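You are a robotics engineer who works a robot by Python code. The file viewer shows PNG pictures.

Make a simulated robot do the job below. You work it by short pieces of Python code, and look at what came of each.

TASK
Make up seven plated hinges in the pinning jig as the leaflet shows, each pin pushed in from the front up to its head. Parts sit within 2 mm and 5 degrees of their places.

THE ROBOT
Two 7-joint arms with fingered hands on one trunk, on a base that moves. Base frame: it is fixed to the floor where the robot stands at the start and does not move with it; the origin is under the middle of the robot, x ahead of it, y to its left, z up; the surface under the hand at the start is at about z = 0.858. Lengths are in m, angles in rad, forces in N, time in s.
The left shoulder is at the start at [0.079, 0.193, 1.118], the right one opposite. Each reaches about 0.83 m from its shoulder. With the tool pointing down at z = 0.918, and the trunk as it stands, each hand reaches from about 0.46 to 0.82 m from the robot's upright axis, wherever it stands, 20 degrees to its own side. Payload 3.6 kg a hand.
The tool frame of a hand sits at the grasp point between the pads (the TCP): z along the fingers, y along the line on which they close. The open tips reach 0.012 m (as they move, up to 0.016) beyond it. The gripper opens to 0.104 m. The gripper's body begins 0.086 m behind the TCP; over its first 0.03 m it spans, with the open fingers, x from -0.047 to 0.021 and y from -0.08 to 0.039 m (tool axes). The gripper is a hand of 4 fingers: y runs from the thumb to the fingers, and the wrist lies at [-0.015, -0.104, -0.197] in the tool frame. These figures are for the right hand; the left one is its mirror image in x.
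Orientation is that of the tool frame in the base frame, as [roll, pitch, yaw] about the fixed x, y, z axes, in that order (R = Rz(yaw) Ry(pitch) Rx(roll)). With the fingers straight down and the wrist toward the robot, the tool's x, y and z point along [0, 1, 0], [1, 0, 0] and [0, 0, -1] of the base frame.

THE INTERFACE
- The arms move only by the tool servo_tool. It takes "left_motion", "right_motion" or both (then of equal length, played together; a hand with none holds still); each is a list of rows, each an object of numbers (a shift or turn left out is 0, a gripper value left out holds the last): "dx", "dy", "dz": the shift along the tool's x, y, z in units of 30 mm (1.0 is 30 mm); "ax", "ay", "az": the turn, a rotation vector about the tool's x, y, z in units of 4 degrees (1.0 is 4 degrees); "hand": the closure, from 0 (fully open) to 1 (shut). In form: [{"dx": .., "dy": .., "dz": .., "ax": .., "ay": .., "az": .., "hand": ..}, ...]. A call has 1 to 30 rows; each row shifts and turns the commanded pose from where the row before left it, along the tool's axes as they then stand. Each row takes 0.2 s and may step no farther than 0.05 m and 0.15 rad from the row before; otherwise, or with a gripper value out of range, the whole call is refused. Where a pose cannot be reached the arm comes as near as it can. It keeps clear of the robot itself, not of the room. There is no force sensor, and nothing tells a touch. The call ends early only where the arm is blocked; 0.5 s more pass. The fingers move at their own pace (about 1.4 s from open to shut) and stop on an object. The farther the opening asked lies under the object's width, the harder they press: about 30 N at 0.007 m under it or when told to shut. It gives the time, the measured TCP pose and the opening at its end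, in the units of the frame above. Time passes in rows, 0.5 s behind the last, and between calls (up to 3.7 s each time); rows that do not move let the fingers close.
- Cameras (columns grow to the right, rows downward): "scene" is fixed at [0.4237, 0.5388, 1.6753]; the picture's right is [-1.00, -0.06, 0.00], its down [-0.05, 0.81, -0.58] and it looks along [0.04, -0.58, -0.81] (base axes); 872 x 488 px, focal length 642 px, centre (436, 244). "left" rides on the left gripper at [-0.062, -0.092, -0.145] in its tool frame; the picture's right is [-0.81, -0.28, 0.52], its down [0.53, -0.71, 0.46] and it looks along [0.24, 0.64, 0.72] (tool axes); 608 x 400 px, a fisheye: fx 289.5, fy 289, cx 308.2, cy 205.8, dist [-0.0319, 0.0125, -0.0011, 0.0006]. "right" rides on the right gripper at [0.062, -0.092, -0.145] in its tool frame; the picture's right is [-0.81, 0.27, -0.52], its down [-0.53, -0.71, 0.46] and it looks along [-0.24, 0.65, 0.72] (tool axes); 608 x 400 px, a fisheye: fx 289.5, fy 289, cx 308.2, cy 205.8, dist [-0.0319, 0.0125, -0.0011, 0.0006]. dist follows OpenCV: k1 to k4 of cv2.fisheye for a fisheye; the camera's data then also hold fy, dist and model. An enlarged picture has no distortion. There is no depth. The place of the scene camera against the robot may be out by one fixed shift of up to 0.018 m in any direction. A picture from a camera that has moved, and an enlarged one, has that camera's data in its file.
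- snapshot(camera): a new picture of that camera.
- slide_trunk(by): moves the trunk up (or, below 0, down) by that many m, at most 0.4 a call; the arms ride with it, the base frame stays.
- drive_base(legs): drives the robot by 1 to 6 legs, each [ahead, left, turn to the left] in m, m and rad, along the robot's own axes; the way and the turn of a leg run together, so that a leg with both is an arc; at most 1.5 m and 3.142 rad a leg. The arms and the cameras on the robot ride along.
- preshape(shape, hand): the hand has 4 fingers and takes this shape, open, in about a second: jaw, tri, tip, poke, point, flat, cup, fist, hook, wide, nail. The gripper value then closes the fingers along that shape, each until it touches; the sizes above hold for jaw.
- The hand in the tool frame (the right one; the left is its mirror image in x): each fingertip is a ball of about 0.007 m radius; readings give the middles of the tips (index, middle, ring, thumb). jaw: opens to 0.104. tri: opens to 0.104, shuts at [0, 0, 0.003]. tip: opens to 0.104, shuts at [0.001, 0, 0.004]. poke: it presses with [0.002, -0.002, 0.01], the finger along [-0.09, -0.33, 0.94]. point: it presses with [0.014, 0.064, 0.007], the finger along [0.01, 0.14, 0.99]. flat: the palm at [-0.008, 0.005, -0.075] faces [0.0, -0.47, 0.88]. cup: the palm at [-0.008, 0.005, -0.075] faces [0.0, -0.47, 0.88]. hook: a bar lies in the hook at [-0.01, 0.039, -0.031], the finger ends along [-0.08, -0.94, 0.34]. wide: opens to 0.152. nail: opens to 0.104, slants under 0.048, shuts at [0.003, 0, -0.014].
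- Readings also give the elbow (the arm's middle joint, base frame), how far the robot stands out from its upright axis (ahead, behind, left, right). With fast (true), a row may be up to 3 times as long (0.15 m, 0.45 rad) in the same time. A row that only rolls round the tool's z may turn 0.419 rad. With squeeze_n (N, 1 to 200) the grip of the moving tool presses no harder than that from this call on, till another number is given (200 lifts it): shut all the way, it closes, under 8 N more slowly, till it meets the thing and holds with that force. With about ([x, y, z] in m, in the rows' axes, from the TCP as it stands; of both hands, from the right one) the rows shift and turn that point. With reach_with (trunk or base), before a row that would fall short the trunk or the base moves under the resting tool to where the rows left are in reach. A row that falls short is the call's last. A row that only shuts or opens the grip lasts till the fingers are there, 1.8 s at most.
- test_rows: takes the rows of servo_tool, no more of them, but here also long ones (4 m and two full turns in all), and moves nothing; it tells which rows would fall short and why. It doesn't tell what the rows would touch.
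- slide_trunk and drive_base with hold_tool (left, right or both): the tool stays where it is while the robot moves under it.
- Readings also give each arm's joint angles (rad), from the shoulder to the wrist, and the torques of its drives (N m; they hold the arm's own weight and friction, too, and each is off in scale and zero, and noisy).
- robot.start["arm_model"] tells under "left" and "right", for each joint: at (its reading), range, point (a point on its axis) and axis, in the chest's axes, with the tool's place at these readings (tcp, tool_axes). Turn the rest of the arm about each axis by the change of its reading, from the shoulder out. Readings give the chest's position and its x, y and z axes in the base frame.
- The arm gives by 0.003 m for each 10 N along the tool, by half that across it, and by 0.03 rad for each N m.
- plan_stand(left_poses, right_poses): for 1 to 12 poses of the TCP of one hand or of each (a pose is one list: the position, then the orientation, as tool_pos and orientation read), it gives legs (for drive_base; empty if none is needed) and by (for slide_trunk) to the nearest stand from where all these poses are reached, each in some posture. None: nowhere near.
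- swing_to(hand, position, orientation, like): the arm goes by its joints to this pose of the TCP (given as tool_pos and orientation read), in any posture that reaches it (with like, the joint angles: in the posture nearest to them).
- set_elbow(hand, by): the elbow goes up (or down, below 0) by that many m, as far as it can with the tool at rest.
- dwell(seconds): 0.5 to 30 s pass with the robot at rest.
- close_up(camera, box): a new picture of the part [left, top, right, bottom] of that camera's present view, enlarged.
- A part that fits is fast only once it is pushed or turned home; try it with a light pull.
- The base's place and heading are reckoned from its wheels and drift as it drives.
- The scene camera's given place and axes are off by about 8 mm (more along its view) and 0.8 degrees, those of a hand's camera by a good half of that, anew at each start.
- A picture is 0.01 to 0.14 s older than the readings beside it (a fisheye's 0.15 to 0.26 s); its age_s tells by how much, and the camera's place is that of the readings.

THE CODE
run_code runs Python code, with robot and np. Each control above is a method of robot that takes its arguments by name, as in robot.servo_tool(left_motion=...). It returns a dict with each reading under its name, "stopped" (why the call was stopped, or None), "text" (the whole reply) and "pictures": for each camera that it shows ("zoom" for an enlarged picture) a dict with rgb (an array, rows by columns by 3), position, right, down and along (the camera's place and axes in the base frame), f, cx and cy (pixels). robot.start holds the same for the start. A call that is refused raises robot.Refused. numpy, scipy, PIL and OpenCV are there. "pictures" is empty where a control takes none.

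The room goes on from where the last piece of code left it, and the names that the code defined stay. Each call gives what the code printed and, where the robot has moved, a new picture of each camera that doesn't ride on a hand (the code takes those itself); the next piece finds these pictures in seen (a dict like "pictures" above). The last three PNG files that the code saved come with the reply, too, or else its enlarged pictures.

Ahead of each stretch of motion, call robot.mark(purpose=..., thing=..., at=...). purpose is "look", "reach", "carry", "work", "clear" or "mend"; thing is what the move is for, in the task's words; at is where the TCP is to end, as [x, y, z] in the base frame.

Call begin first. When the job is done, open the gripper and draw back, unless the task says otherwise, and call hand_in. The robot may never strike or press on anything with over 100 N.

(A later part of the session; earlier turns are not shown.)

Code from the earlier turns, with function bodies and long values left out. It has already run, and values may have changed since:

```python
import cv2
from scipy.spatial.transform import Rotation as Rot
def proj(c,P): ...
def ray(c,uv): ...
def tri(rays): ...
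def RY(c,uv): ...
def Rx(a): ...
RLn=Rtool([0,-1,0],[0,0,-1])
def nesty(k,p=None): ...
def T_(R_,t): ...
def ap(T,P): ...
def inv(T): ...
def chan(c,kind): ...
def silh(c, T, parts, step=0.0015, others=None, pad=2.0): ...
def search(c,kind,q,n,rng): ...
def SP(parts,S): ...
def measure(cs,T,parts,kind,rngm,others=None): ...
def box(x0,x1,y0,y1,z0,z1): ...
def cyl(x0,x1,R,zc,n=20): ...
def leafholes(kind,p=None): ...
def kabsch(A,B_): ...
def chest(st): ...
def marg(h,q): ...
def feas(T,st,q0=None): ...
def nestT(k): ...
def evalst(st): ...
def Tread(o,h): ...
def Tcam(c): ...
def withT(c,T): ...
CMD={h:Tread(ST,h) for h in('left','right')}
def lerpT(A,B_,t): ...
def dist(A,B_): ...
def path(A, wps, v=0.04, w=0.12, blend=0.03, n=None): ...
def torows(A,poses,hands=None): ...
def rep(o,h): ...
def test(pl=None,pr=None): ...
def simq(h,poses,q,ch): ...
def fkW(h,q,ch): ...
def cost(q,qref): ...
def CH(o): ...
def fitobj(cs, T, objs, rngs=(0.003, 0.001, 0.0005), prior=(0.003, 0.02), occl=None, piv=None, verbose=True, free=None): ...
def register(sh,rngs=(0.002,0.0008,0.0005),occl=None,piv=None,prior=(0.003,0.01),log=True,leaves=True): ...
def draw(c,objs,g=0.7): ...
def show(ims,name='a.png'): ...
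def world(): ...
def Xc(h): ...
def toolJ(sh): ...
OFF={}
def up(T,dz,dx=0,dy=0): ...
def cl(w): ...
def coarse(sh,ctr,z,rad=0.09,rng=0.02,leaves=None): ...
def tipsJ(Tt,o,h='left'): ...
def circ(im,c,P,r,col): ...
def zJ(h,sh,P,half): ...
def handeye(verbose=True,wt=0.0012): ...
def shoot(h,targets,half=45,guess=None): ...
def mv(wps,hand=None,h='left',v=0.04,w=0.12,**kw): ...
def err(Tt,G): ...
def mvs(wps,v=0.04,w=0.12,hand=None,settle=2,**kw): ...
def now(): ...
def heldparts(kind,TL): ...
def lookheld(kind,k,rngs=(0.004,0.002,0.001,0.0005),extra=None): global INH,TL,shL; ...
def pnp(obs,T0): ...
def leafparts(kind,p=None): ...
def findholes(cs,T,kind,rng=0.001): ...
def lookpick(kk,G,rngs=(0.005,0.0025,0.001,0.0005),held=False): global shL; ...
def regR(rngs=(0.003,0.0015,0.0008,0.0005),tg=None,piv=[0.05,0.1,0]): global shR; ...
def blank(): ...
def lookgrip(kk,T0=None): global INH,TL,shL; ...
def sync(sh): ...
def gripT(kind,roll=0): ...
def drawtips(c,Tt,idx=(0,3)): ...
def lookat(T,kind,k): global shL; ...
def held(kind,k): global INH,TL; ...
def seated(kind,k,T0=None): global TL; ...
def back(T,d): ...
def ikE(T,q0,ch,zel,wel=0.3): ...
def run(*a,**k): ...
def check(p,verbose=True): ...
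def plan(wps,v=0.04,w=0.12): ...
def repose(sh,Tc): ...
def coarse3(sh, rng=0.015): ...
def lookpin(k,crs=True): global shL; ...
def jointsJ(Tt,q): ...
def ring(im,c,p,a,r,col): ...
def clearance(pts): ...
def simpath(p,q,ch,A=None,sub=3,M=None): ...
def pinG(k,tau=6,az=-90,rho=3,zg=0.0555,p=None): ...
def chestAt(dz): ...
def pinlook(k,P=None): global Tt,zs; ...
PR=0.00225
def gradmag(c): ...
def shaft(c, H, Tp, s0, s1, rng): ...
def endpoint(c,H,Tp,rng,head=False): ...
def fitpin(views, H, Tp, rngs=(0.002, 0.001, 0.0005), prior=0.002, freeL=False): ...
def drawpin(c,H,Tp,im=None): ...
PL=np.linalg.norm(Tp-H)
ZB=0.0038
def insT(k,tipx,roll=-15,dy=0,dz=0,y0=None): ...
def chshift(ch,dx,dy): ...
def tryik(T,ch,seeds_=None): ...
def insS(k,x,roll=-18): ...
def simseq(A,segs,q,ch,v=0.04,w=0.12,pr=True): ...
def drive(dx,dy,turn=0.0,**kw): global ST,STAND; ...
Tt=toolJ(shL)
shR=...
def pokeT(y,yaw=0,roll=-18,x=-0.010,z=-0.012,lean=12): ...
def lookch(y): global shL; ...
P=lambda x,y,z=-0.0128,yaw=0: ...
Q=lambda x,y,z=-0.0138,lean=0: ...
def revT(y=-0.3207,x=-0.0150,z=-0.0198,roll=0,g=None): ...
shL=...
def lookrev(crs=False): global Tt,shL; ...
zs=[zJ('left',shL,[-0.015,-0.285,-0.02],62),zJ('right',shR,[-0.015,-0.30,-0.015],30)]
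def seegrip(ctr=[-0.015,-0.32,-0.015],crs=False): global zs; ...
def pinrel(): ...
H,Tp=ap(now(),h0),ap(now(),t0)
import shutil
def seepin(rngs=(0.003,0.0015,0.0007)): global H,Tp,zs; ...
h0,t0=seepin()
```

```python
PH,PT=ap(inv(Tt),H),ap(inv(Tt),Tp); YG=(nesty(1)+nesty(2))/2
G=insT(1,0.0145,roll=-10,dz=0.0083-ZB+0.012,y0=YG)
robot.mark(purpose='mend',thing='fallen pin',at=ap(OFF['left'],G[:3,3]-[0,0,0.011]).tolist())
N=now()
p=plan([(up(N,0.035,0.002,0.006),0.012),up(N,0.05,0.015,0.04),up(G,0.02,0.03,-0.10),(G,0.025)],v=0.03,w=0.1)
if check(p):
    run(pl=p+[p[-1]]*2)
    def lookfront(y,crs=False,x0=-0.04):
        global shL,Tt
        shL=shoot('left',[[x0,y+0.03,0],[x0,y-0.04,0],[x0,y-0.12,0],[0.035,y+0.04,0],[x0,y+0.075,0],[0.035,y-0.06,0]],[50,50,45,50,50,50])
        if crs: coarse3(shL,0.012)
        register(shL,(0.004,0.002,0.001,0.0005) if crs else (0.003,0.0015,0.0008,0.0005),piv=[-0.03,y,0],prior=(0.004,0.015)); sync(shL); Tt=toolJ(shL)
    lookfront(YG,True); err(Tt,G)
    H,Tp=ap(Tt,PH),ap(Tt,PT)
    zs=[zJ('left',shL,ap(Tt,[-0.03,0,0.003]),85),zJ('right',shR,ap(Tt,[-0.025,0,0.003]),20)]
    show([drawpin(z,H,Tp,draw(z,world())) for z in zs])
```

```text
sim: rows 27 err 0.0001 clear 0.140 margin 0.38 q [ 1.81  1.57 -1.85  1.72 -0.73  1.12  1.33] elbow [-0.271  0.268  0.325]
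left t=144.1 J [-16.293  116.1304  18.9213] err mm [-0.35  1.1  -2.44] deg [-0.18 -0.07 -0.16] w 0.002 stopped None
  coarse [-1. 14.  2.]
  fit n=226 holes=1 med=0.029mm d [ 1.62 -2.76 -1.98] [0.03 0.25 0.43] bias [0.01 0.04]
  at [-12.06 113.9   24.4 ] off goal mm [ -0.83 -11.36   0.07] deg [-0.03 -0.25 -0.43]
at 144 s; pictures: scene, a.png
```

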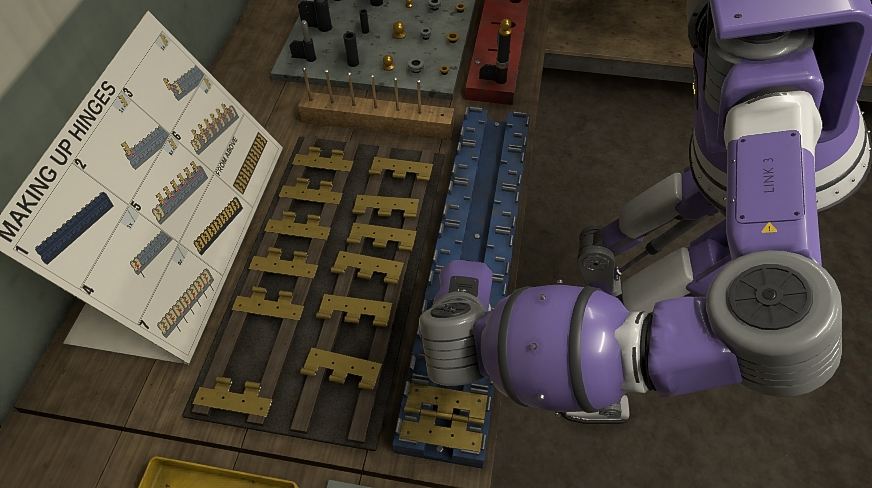

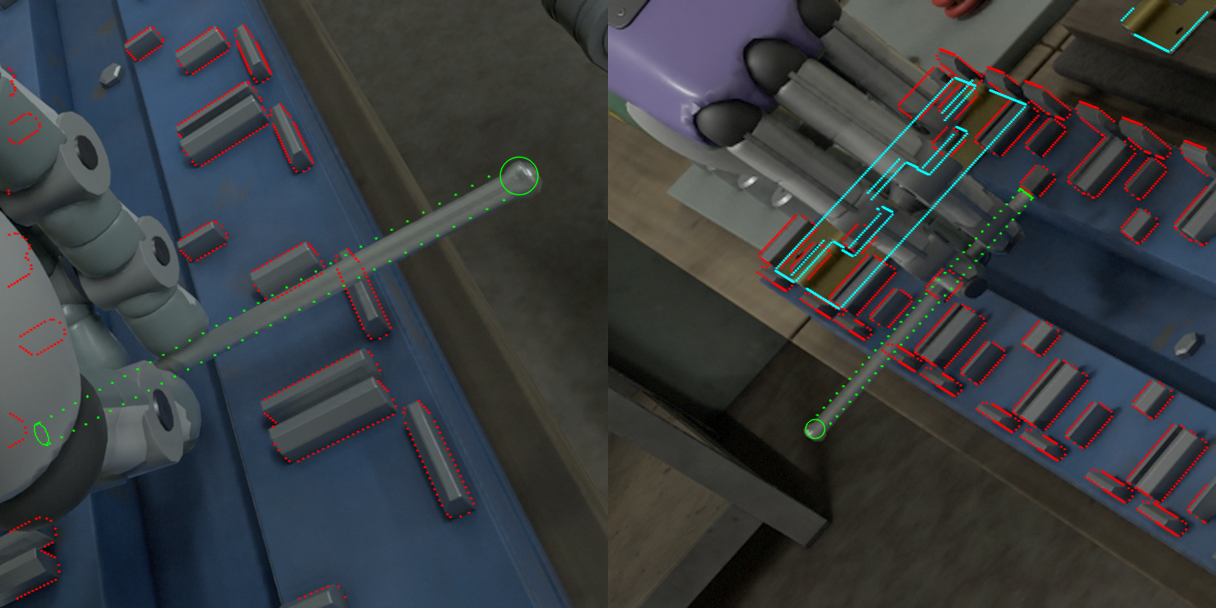

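```python
def pinfit(segL,segR,endsL=(True,False),endsR=(True,False),rngs=(0.003,0.0015,0.0007),ctr=-0.03,halfL=85,halfR=20,keep=True):
    global H,Tp,zs,PH,PT
    H,Tp=ap(Tt,PH),ap(Tt,PT)
    zs=[zJ('left',shL,ap(Tt,[ctr,0,0.003]),halfL),zJ('right',shR,ap(Tt,[ctr,0,0.003]),halfR)]
    H,Tp=fitpin([(zs[0],segL)+tuple(endsL),(zs[1],segR)+tuple(endsR)],H,Tp,rngs,prior=0.002); r=pinrel()
    if keep: PH,PT=r
    print('  pin J head',np.round(H*1000,2),'tip',np.round(Tp*1000,2))
    show([drawpin(z,H,Tp,draw(z,world())) for z in zs])
pinfit([(0.006,0.064)],[(0.006,0.05)])
G=insT(1,0.0145,roll=-10,dz=0.0083-ZB+0.004,y0=YG)
mvs([up(G,0.005),G],v=0.008); lookfront(YG); pinfit([(0.006,0.064)],[(0.006,0.05)],keep=False)
```

```text
pin fit n=25 ends=2 med=0.044 len=100.70 dH [ 0.03  0.19 -0.84] dT [ 0.03  0.14 -0.06]
  t=144.1 pin in tool: head [-74.77  -7.42   1.27] tip [25.73 -2.    4.63] @idx [-3.84  3.48] @mid [-2.91  4.06] tips [[-8.4, 5.4, 4.5], [9.2, 6.2, 4.1], [-1.5, -9.6, 2.8]]
  pin J head [-86.96 117.17  19.2 ] tip [ 13.73 116.37  20.42]
left t=145.4 J [-15.2584 125.9338  13.4375] err mm [-0.22 -0.36 -0.15] deg [-0.25 -0.3  -0.1 ] w 0.002 stopped None
  fit n=243 holes=1 med=0.033mm d [-0.06  0.42 -0.15] [ 0.1   0.08 -0.06] bias [0.04 0.02]
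  pin fit n=25 ends=2 med=0.035 len=100.70 dH [0.08 0.38 0.46] dT [0.08 0.21 0.05]
  t=145.4 pin in tool: head [-74.66  -7.71   0.76] tip [25.82 -2.19  4.55] @idx [-4.08  3.25] @mid [-3.13  3.9 ] tips [[-8.4, 5.4, 4.5], [9.2, 6.2, 4.1], [-1.5, -9.6, 2.8]]
  pin J head [-86.07 127.71  12.83] tip [ 14.62 127.65  12.56]
at 145 s; pictures: scene, a.png
```

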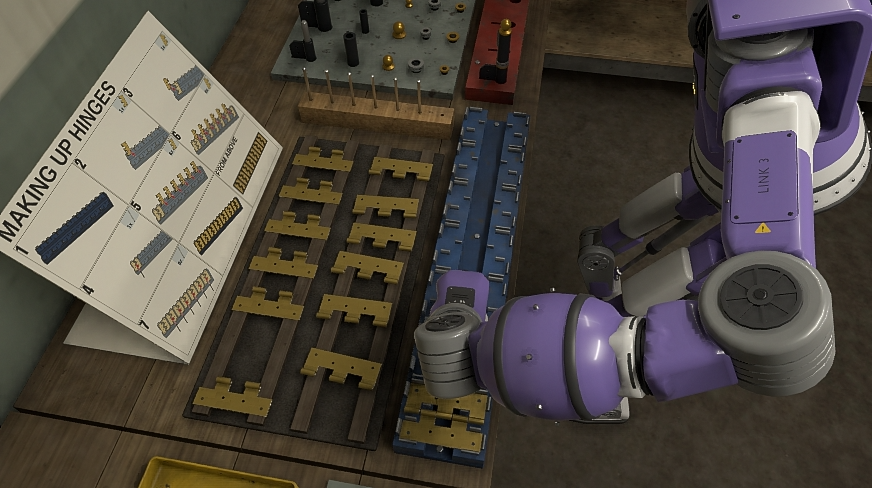

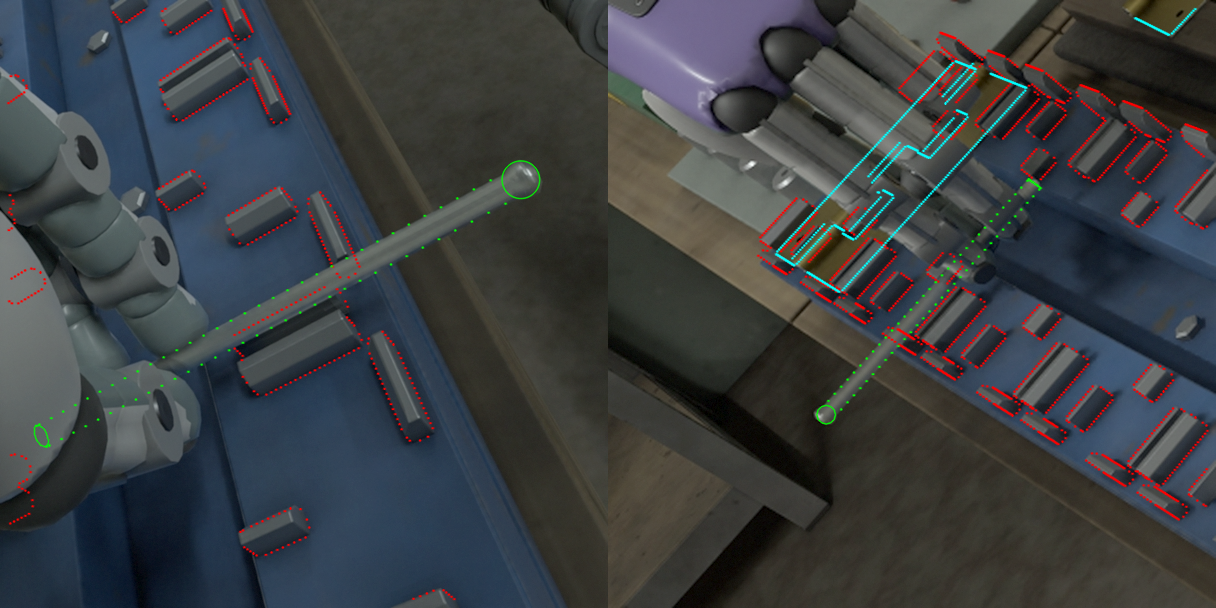

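```python
mvs([up(now(),-0.0038)],v=0.003,settle=1)
run(pl=[CMD['left']]*2,hl=[cl(0.014),None])
lookfront(YG); pinfit([(0.006,0.064)],[(0.006,0.05)],keep=False); PING=(H.copy(),Tp.copy())
```

```text
left t=146.3 J [-14.9371 127.3925   8.4396] err mm [ 0.31  1.02 -1.35] deg [-0.25 -0.3   0.01] w 0.002 stopped None
left t=147.7 J [-15.0364 127.3806   8.4397] err mm [ 0.21  1.02 -1.35] deg [-0.25 -0.3  -0.1 ] w 0.013 stopped None
  fit n=250 holes=1 med=0.042mm d [-1.09 -0.32  0.97] [-0.05  0.01 -0.03] bias [0.04 0.01]
  pin fit n=13 ends=2 med=0.033 len=100.70 dH [0.49 1.05 2.  ] dT [0.49 1.16 2.33]
  t=147.7 pin in tool: head [-74.16  -8.08  -0.86] tip [26.34 -2.7   2.15] @idx [-4.57  1.11] @mid [-3.64  1.62] tips [[-9.1, 13.7, 3.2], [9.6, 14.0, 4.3], [0.2, -15.2, 3.6]]
  pin J head [-84.57 128.67   9.59] tip [ 16.12 128.94  10.09]
at 148 s; pictures: scene, a.png
```

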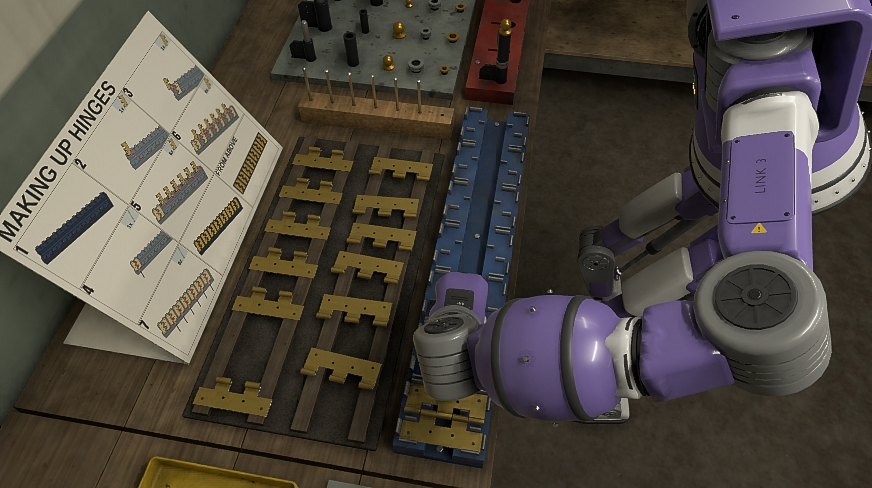

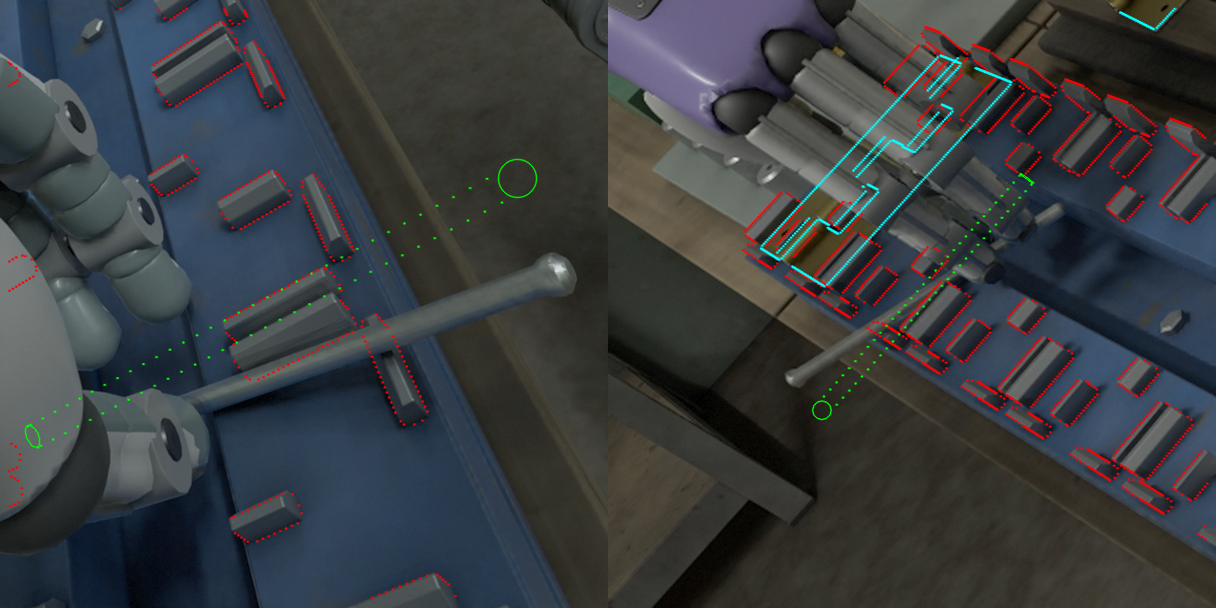

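```python
H=tri([RY(zs[0],(555,274)),RY(zs[1],(794-608,378))]); print(H); H=H[0]
# tip: on right ray at PL from head
o,d=zs[1]['position'],ray(zs[1],np.array([1060-608.,209])); 
pl=np.cross(ray(zs[0],np.array([555.,274])),ray(zs[0],np.array([230.,392]))); s=((zs[0]['position']-o)@pl)/(d@pl); Tp=o+s*d; print(Tp,np.linalg.norm(Tp-H))
zs=[zJ('left',shL,[-0.04,YG+0.005,0.005],85),zJ('right',shR,[-0.04,YG,0.005],20)]
H,Tp=fitpin([(zs[0],[(0.006,0.064)],True,False),(zs[1],[(0.006,0.04),(0.09,0.1)],True,True)],H,Tp,prior=0.003); pinrel(); print(H*1000,Tp*1000)
show([drawpin(z,H,Tp,drawtips(z,Tt,(0,1,3))) for z in zs])
```

```text
(array([-0.0811,  0.1509,  0.0142]), [np.float64(9.45970302087689e-05), np.float64(9.45970302087593e-05)])
[ 0.0146  0.1257 -0.0039] 0.10056433720077218
  pin fit n=24 ends=3 med=0.042 len=100.69 dH [ 0.29 -0.06 -0.09] dT [ 0.42 -0.34  0.29]
  t=147.7 pin in tool: head [-68.94 -28.89  -9.02] tip [24.65 -1.66 16.24] @idx [-11.31   7.3 ] @mid [-6.27 11.96] tips [[-9.1, 13.7, 3.2], [9.6, 14.0, 4.3], [0.2, -15.2, 3.6]]
[-80.7952 150.8531  14.0993] [ 14.9848 125.3708  -3.6422]
at 148 s; pictures: a.png
```

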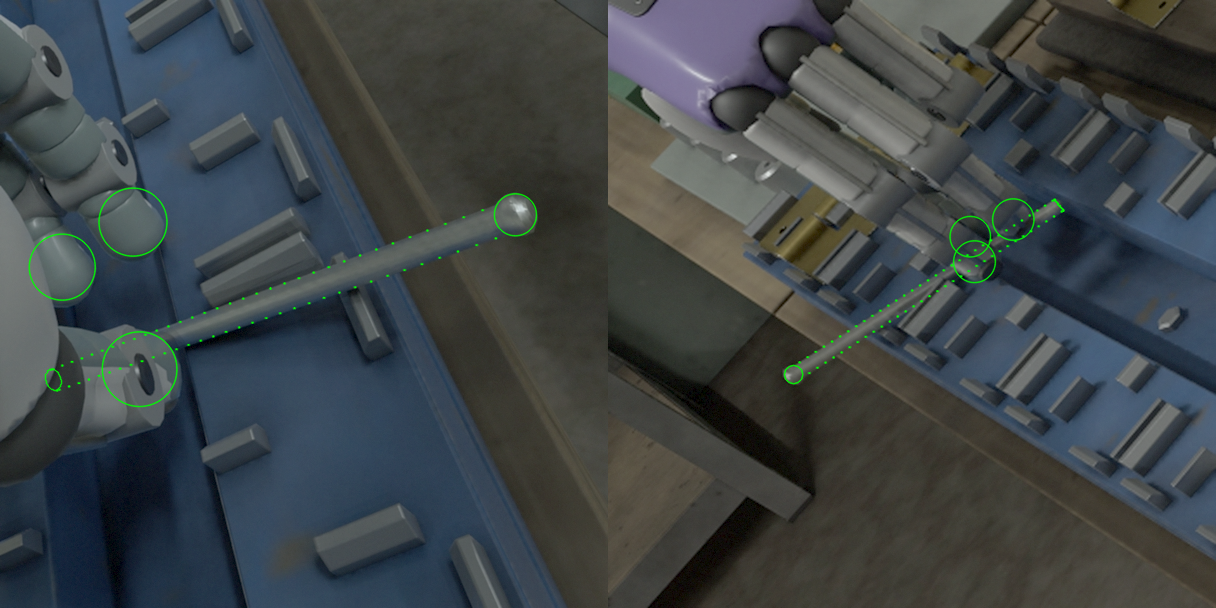

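```python
PING=(H.copy(),Tp.copy())
def alongG(H,Tp,s,roll,g=(0.0005,-0.0012,0.0032)):
    u=(Tp-H)/np.linalg.norm(Tp-H); R0=Rx(np.radians(roll))@RLn; ax=np.cross([1,0,0],u); R_=Rot.from_rotvec(ax/np.linalg.norm(ax)*np.arcsin(np.linalg.norm(ax))).as_matrix()@R0
    return T_(R_,H+u*s-R_@np.array(g))
G=alongG(H,Tp,0.0140,-10); N=now()
robot.mark(purpose='reach',thing='pin',at=ap(OFF['left'],G[:3,3]).tolist())
p=plan([(up(N,0.016),0.008),up(G,0.02,0.01,-0.003),(up(G,0.006),0.008)],v=0.02,w=0.08)
if check(p):
    run(pl=p+[p[-1]]*2); lookfront(YG+0.015); err(Tt,G)
    PH,PT=ap(inv(Tt),H),ap(inv(Tt),Tp)
    pinfit([(0.0,0.012),(0.02,0.1)],[(0.03,0.1)],(True,False),(True,True),ctr=0.02,halfL=90); show([drawpin(z,H,Tp,drawtips(z,Tt,(0,1,3))) for z in zs])
```

```text
sim: rows 11 err 0.0001 clear 0.137 margin 0.47 q [ 1.7   1.49 -1.76  1.56 -0.81  1.53  1.23] elbow [-0.247  0.255  0.316]
left t=150.5 J [-71.5981 147.3873  17.5776] err mm [ 0.91 -0.47 -1.81] deg [-0.13  0.04  0.06] w 0.013 stopped None
  fit n=125 holes=0 med=0.026mm d [-0.69  1.16 -0.29] [ 0.07 -0.3  -0.2 ] bias [0.09 0.05]
  at [-66.73 145.48  21.52] off goal mm [ 0.79 -1.27  6.47] deg [-0.07  0.3   0.2 ]
  pin fit n=29 ends=3 med=0.060 len=100.69 dH [0.41 1.07 0.98] dT [ 0.14 -0.51  1.86]
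  t=150.5 pin in tool: head [-13.44  -4.5    8.29] tip [87.22 -2.36  7.33] @idx [-4.39  8.24] @mid [-4.03  8.08] tips [[-9.1, 13.7, 3.2], [9.6, 14.0, 4.3], [0.2, -15.2, 3.6]]
  pin J head [-80.39 151.93  15.08] tip [ 15.12 124.86  -1.78]
at 151 s; pictures: scene, a.png
```

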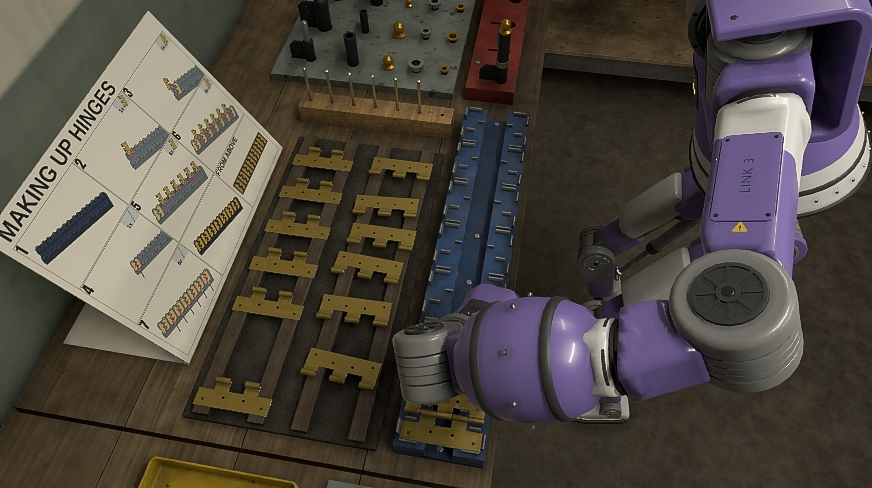

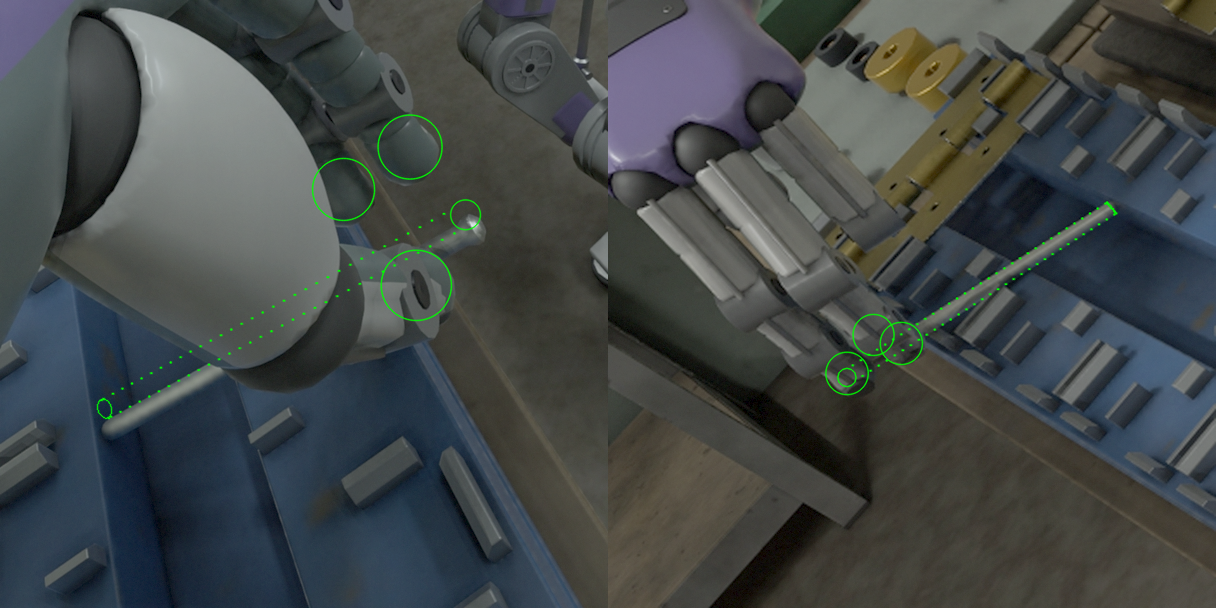

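```python
Tp=tri([RY(zs[0],(108,430)),RY(zs[1],(1112-608,208))]); print(Tp); Tp=Tp[0]
o,d=zs[0]['position'],ray(zs[0],np.array([470.,232])); 
pl=np.cross(ray(zs[1],np.array([1112-608.,208])),ray(zs[1],np.array([930-608.,324]))); s=((zs[1]['position']-o)@pl)/(d@pl); H=o+s*d; print(H,np.linalg.norm(H-Tp))
H,Tp=fitpin([(zs[0],[(0.003,0.009),(0.07,0.1)],True,True),(zs[1],[(0.03,0.1)],False,True)],H,Tp,(0.0015,0.0007),prior=0.003); pinrel(); print(H*1000,Tp*1000)
show([drawpin(z,H,Tp,draw(z,world())) for z in zs])
```

```text
(array([ 0.0159,  0.1293, -0.0038]), [np.float64(0.0003535524320471854), np.float64(0.0003535524320471466)])
[-0.0791  0.1551  0.0134] 0.09996651560092112
  pin fit n=25 ends=3 med=0.045 len=100.69 dH [-0.51 -0.08  0.24] dT [ 0.22 -0.07  0.04]
  t=150.5 pin in tool: head [-13.24  -7.87   9.03] tip [87.45 -7.1   8.37] @idx [-7.83  9.  ] @mid [-7.7   8.88] tips [[-9.1, 13.7, 3.2], [9.6, 14.0, 4.3], [0.2, -15.2, 3.6]]
[-79.6375 154.9891  13.6685] [ 16.1217 129.1921  -3.7565]
at 151 s; pictures: a.png
```

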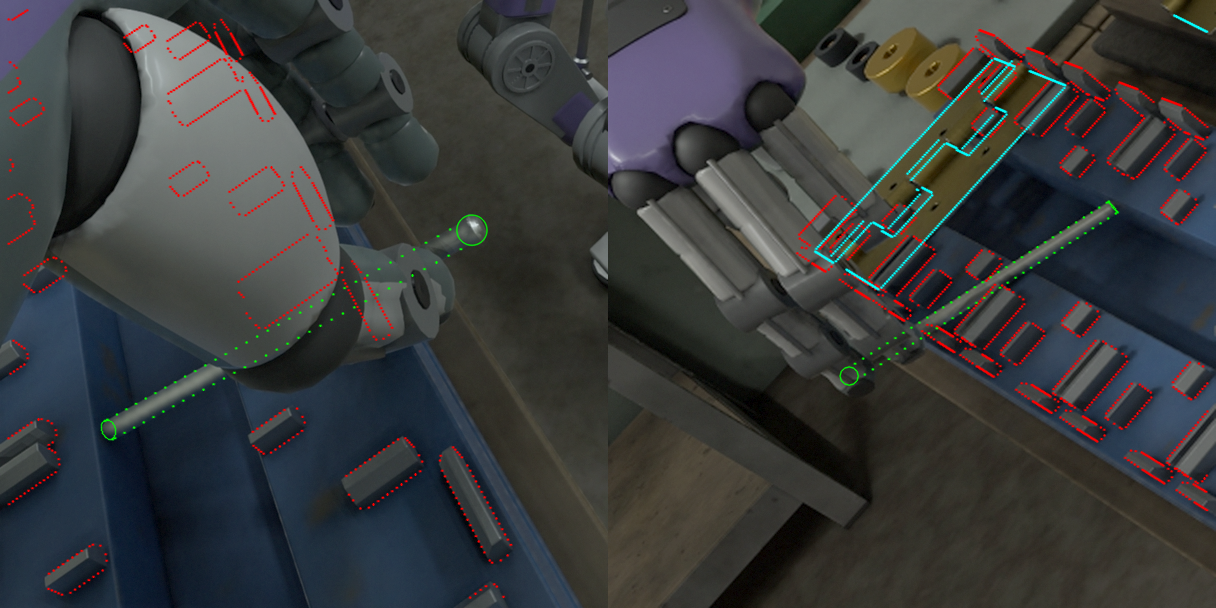

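```python
G=alongG(H,Tp,0.0140,-10,g=(0.0005,-0.002,0.0032)); Hs,Ts=H.copy(),Tp.copy()
mvs([up(G,0.004),G],v=0.004); lookfront(YG+0.02); err(Tt,G)
PH,PT=ap(inv(Tt),Hs),ap(inv(Tt),Ts)
pinfit([(0.003,0.009),(0.07,0.1)],[(0.03,0.1)],(True,True),(False,True),ctr=0.025,halfL=90); show([drawpin(z,H,Tp,drawtips(z,Tt,(0,1,3))) for z in zs])
```

```text
left t=151.8 J [-70.2854 151.4852  11.1828] err mm [ 2.01 -1.14 -1.52] deg [-0.13 -0.03 -0.04] w 0.013 stopped None
  fit n=118 holes=0 med=0.024mm d [0.25 0.73 0.15] [0.11 0.03 0.14] bias [0.22 0.03]
  at [-66.81 149.48  14.63] off goal mm [-0.26 -0.61 -0.18] deg [-0.11 -0.03 -0.14]
  pin fit n=25 ends=3 med=0.049 len=100.69 dH [-0.18  0.15  0.02] dT [-0.21 -0.08  0.17]
  t=151.8 pin in tool: head [-13.66  -2.67   2.87] tip [87.03 -2.7   2.81] @idx [-2.68  2.87] @mid [-2.68  2.86] tips [[-9.1, 13.7, 3.2], [9.6, 14.0, 4.3], [0.2, -15.2, 3.6]]
  pin J head [-79.81 155.14  13.69] tip [ 15.91 129.11  -3.58]
at 152 s; pictures: scene, a.png
```

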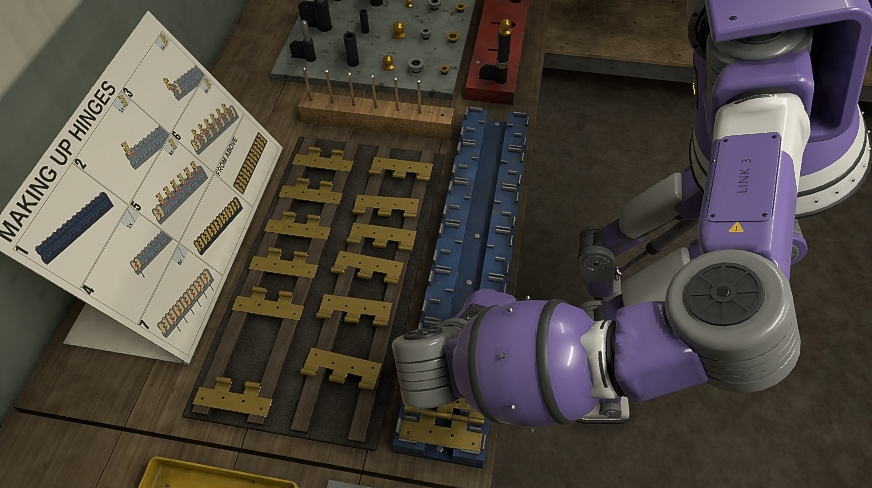

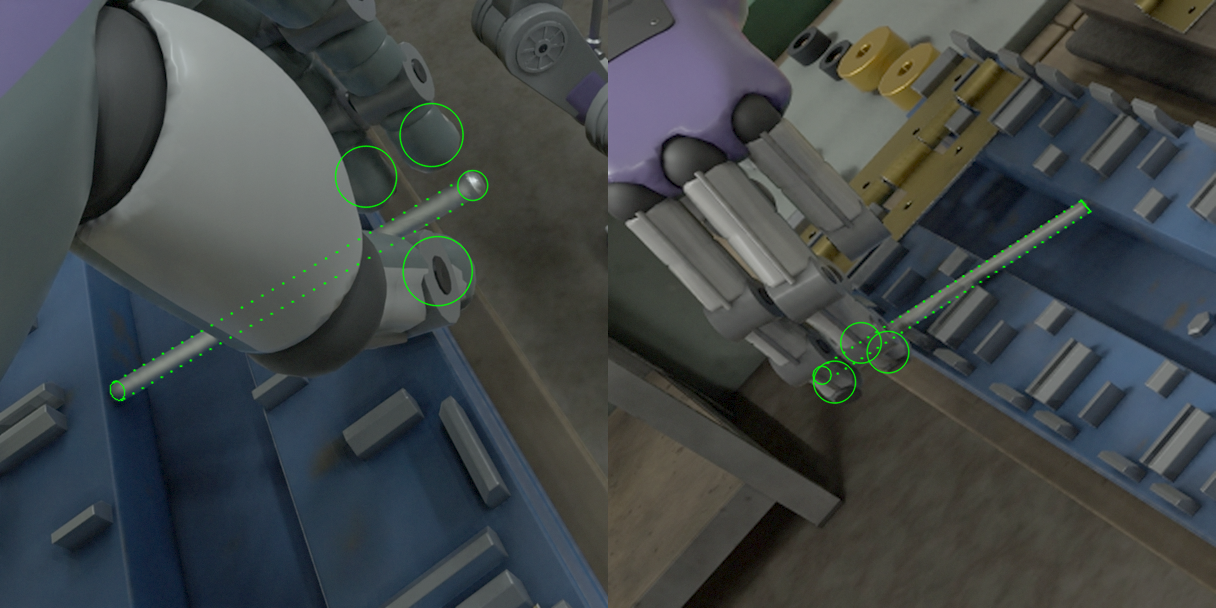

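```python
run(pl=[CMD['left']]*3,hl=[1.0,None,None],squeeze_n=5)
def inhand(keep=True,rngs=(0.004,0.002,0.0007)):
    pinfit([(0.003,0.012),(0.075,0.1)],[(0.03,0.1)],(True,True),(False,True),rngs=rngs,ctr=0.035,halfL=95,keep=keep); show([drawpin(z,H,Tp,drawtips(z,Tt,(0,1,3))) for z in zs])
lookfront(YG+0.02); inhand()
```

```text
left t=153.4 J [-70.2848 151.4847  11.4828] err mm [ 2.01 -1.14 -1.22] deg [-0.05 -0.12 -0.  ] w 0.0 stopped None
  fit n=117 holes=0 med=0.015mm d [-0.03 -0.07 -0.29] [-0.1   0.03 -0.03] bias [0.21 0.02]
  pin fit n=16 ends=2 med=0.026 len=100.70 dH [ 3.06 -0.62 -2.79] dT [4.44 2.05 1.71]
  t=153.4 pin in tool: head [-10.12  -3.31   5.  ] tip [90.43 -5.33 -0.09] @idx [-3.34  4.92] @mid [-3.69  4.04] tips [[-7.8, 3.3, 4.3], [7.7, 5.3, 3.9], [0.1, -11.2, 2.6]]
  pin J head [-76.74 154.55  11.17] tip [ 20.39 131.26  -1.6 ]
at 153 s; pictures: scene, a.png
```

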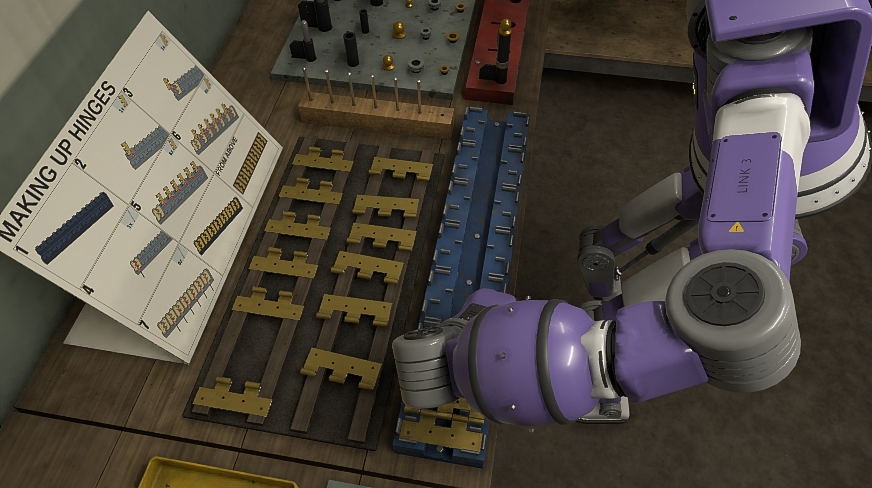

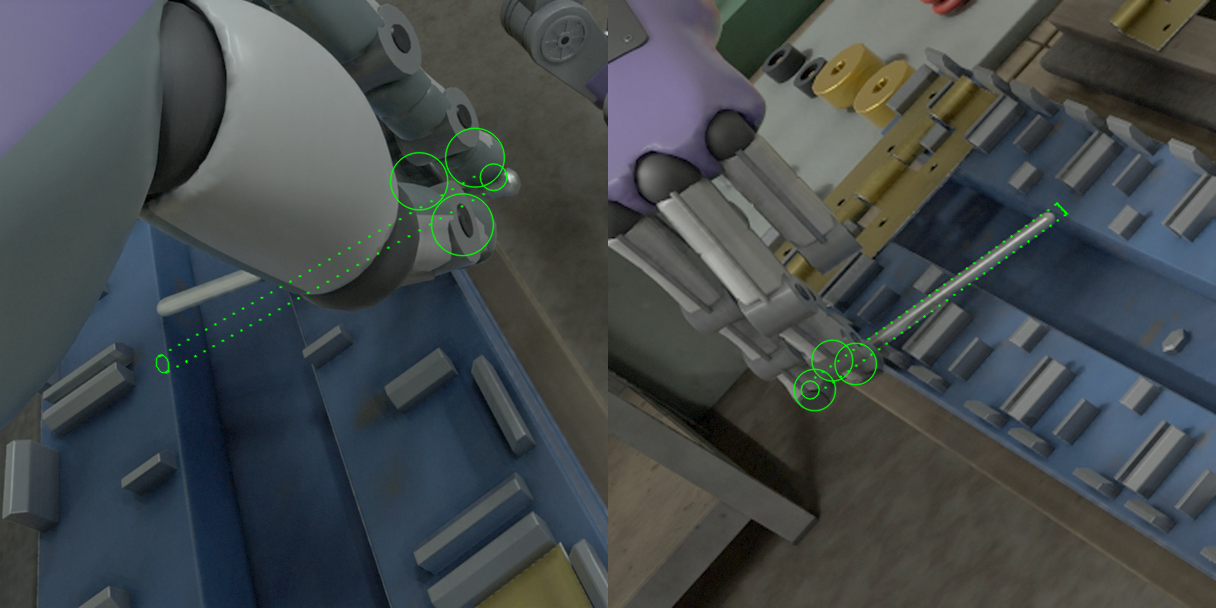

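```python
def edgemap(c):
    im=gradmag(c); gx=cv2.Sobel(im,cv2.CV_32F,1,0,ksize=3)/8; gy=cv2.Sobel(im,cv2.CV_32F,0,1,ksize=3)/8
    return gx,gy
def pinscore(c,gm,H,U,ss):
    # U: n x 3 directions; edge-pair evidence along the shaft
    P=H[None,None]+U[:,None]*ss[None,:,None]; V=P-c['position']; side=np.cross(V,U[:,None]); side/=np.linalg.norm(side,axis=-1,keepdims=True)
    a=proj(c,(P+side*PR).reshape(-1,3)); b=proj(c,(P-side*PR).reshape(-1,3)); n=a-b; n/=np.linalg.norm(n,axis=1)[:,None]
    def g(q):
        X=q[:,0].reshape(P.shape[:2]).astype(np.float32); Y=q[:,1].reshape(P.shape[:2]).astype(np.float32); N=n.reshape(P.shape[:2]+(2,))
        gx=cv2.remap(gm[0],X,Y,cv2.INTER_LINEAR); gy=cv2.remap(gm[1],X,Y,cv2.INTER_LINEAR)
        return gx*N[...,:1]+gy*N[...,1:], -gx*N[...,1:]+gy*N[...,:1]
    (na,ta),(nb,tb)=g(a),g(b); f=lambda n_,t_: np.clip(np.linalg.norm(n_,axis=-1)-1.5*np.linalg.norm(t_,axis=-1),0,None)
    return np.sqrt(np.sqrt(f(na,ta)*f(nb,tb))).mean(1)
def pincoarse(views,Tt,PH,PT,ang=12,s0=None):
    u=(PT-PH)/np.linalg.norm(PT-PH); C=PH+u*(0.0003-PH[0])/u[0]; sC=np.linalg.norm(C-PH)
    g=np.radians(np.arange(-ang,ang+0.01,0.25)); A,B_=np.meshgrid(g,g); D=u[None]+np.c_[np.zeros(A.size),A.ravel(),B_.ravel()]; D/=np.linalg.norm(D,axis=1)[:,None]
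    gms=[[cv2.GaussianBlur(x,(0,0),1.0) for x in edgemap(c)] for c,_ in views]; best=(-1,)
    for dy in (-0.001,0,0.001):
      for dz in (-0.001,0,0.001):
        Cc=C+[0,dy,dz]; sc=sum(pinscore(c,gm,ap(Tt,Cc),D@Tt[:3,:3].T,np.concatenate([np.arange(a,b,0.002) for a,b in segs])-sC) for (c,segs),gm in zip(views,gms)); k=sc.argmax()
        if sc[k]>best[0]: best=(sc[k],Cc,D[k])
    _,C,u=best; print('  coarse pin: score %.2f dir deg'%best[0],np.round(np.degrees(u[1:]),2)); return C-u*sC,C+u*(PL-sC)
PH,PT=np.array([-0.0137,-0.003,0.0033]),np.array([0.087,-0.003,0.0033])
def inhand(crs=True,segL=[(0.003,0.010),(0.076,0.099)],segR=[(0.035,0.098)],keep=True):
    global H,Tp,zs,PH,PT
    zs=[zJ('left',shL,ap(Tt,[0.035,0,0.003]),95),zJ('right',shR,ap(Tt,[0.04,0,0.003]),20)]
    h_,t_=pincoarse([(zs[0],segL[-1:]),(zs[1],segR)],Tt,PH,PT) if crs else (PH,PT)
    H,Tp=fitpin([(zs[0],segL,True,True),(zs[1],segR,False,True)],ap(Tt,h_),ap(Tt,t_),(0.002,0.001,0.0006),prior=0.002); r=pinrel()
    if keep: PH,PT=r
    print('  pin J head',np.round(H*1000,2),'tip',np.round(Tp*1000,2)); show([drawpin(z,H,Tp,drawtips(z,Tt,())) for z in zs])
inhand()
```

```text
coarse pin: score 7.38 dir deg [ 6.44 -4.46]
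  pin fit n=21 ends=2 med=0.051 len=100.70 dH [ 0.55 -1.54  0.65] dT [ 1.06 -0.02 -0.01]
  t=153.4 pin in tool: head [-12.76  -2.1    4.87] tip [87.19  7.52 -2.66] @idx [-1.69  4.55] @mid [-0.03  3.24] tips [[-7.8, 3.3, 4.3], [7.7, 5.3, 3.9], [0.1, -11.2, 2.6]]
  pin J head [-79.49 154.1   11.99] tip [ 14.98 120.2    3.93]
at 153 s; pictures: a.png
```

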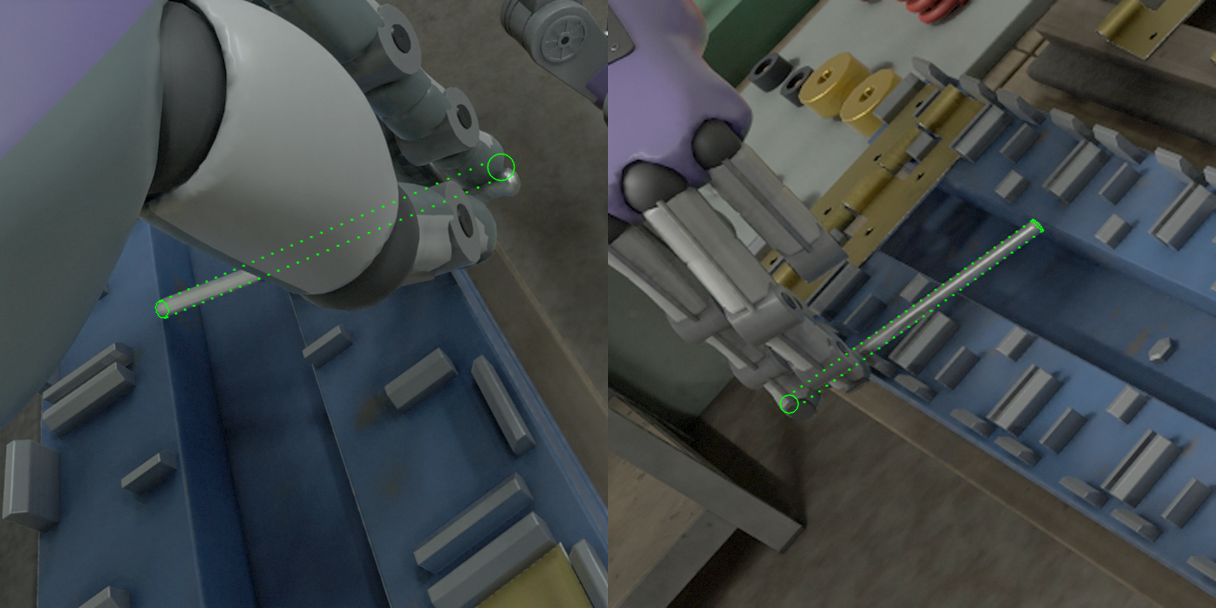

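```python
o,d=zs[0]['position'],ray(zs[0],np.array([506.,182])); pl=np.cross(H-zs[1]['position'],Tp-zs[1]['position']); H=o+d*((zs[1]['position']-o)@pl)/(d@pl)
H,Tp=fitpin([(zs[0],[(0.076,0.099)],True,True),(zs[1],[(0.035,0.098)],False,True)],H,Tp,(0.001,0.0006),prior=0.001); PH,PT=pinrel()
z3=zJ('left',shL,ap(Tt,[-0.004,0,0.003]),30)
show([drawpin(z,H,Tp) for z in zs]+[drawpin(z3,H,Tp)])
```

```text
pin fit n=20 ends=3 med=0.040 len=100.69 dH [ 0.02 -0.47  0.2 ] dT [-0.05 -0.43  0.2 ]
  t=153.4 pin in tool: head [-12.25  -5.32   5.51] tip [87.22  7.98 -2.78] @idx [-4.82  5.2 ] @mid [-2.5   3.76] tips [[-7.8, 3.3, 4.3], [7.7, 5.3, 3.9], [0.1, -11.2, 2.6]]
at 153 s; pictures: a.png
```

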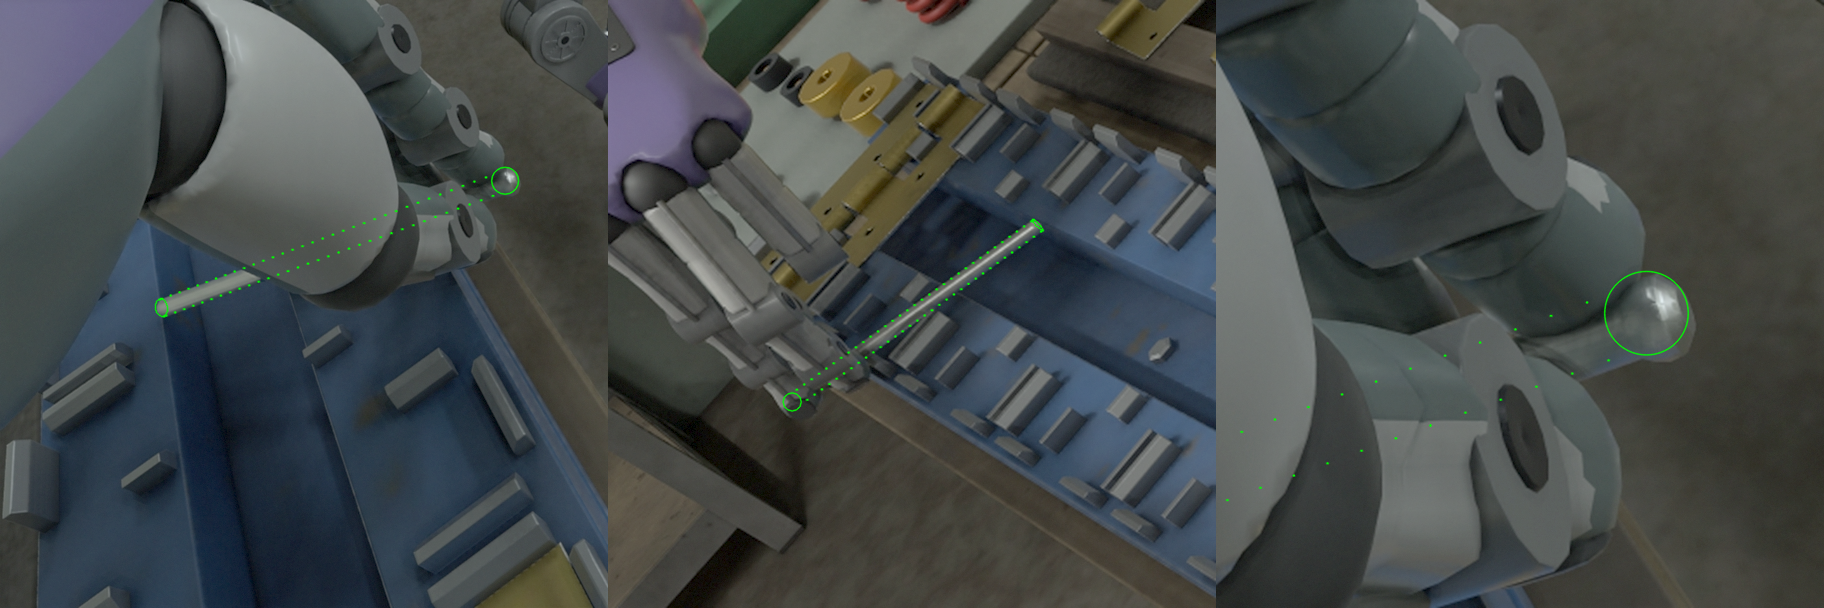

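```python
robot.mark(purpose='carry',thing='pin',at=ap(OFF['left'],insT(0,-0.054,roll=-10)[:3,3]).tolist())
mvs([up(now(),0.010,0.002)],v=0.005,settle=4); lookfront(YG+0.02); inhand(False); shutil.copy('a.png','b.png')
ST=robot.dwell(seconds=1.5); inhand(False)
```

```text
left t=155.1 J [-70.6769 153.2274  22.7867] err mm [-0.2   0.93  0.09] deg [-0.05 -0.12 -0.  ] w 0.0 stopped None
  fit n=160 holes=0 med=0.045mm d [ 0.42 -0.71 -0.37] [ 0.05 -0.02 -0.04] bias [0.15 0.05]
  pin fit n=21 ends=3 med=0.034 len=100.70 dH [-0.1   0.62 -0.03] dT [-0.36  0.81 -3.85]
  t=155.1 pin in tool: head [-12.5   -5.89   5.48] tip [87.33  6.54  0.9 ] @idx [-5.4   5.29] @mid [-3.24  4.5 ] tips [[-7.8, 3.3, 4.3], [7.7, 5.3, 3.9], [0.1, -11.2, 4.2]]
  pin J head [-76.94 158.26  21.  ] tip [ 16.17 121.34  10.66]
  pin fit n=11 ends=1 med=0.343 len=100.70 dH [ 1.2  -3.62 -1.48] dT [ 2.33 -0.88 -0.55]
  t=156.6 pin in tool: head [-10.17  -3.     7.18] tip [89.87  6.76  1.06] @idx [-2.83  7.08] @mid [-1.15  6.02] tips [[-7.7, 1.1, 4.3], [8.4, 1.3, 4.1], [-0.4, -6.9, 2.5]]
  pin J head [-75.75 154.65  19.52] tip [ 18.5  120.46  10.11]
at 157 s; pictures: scene, b.png, a.png
```

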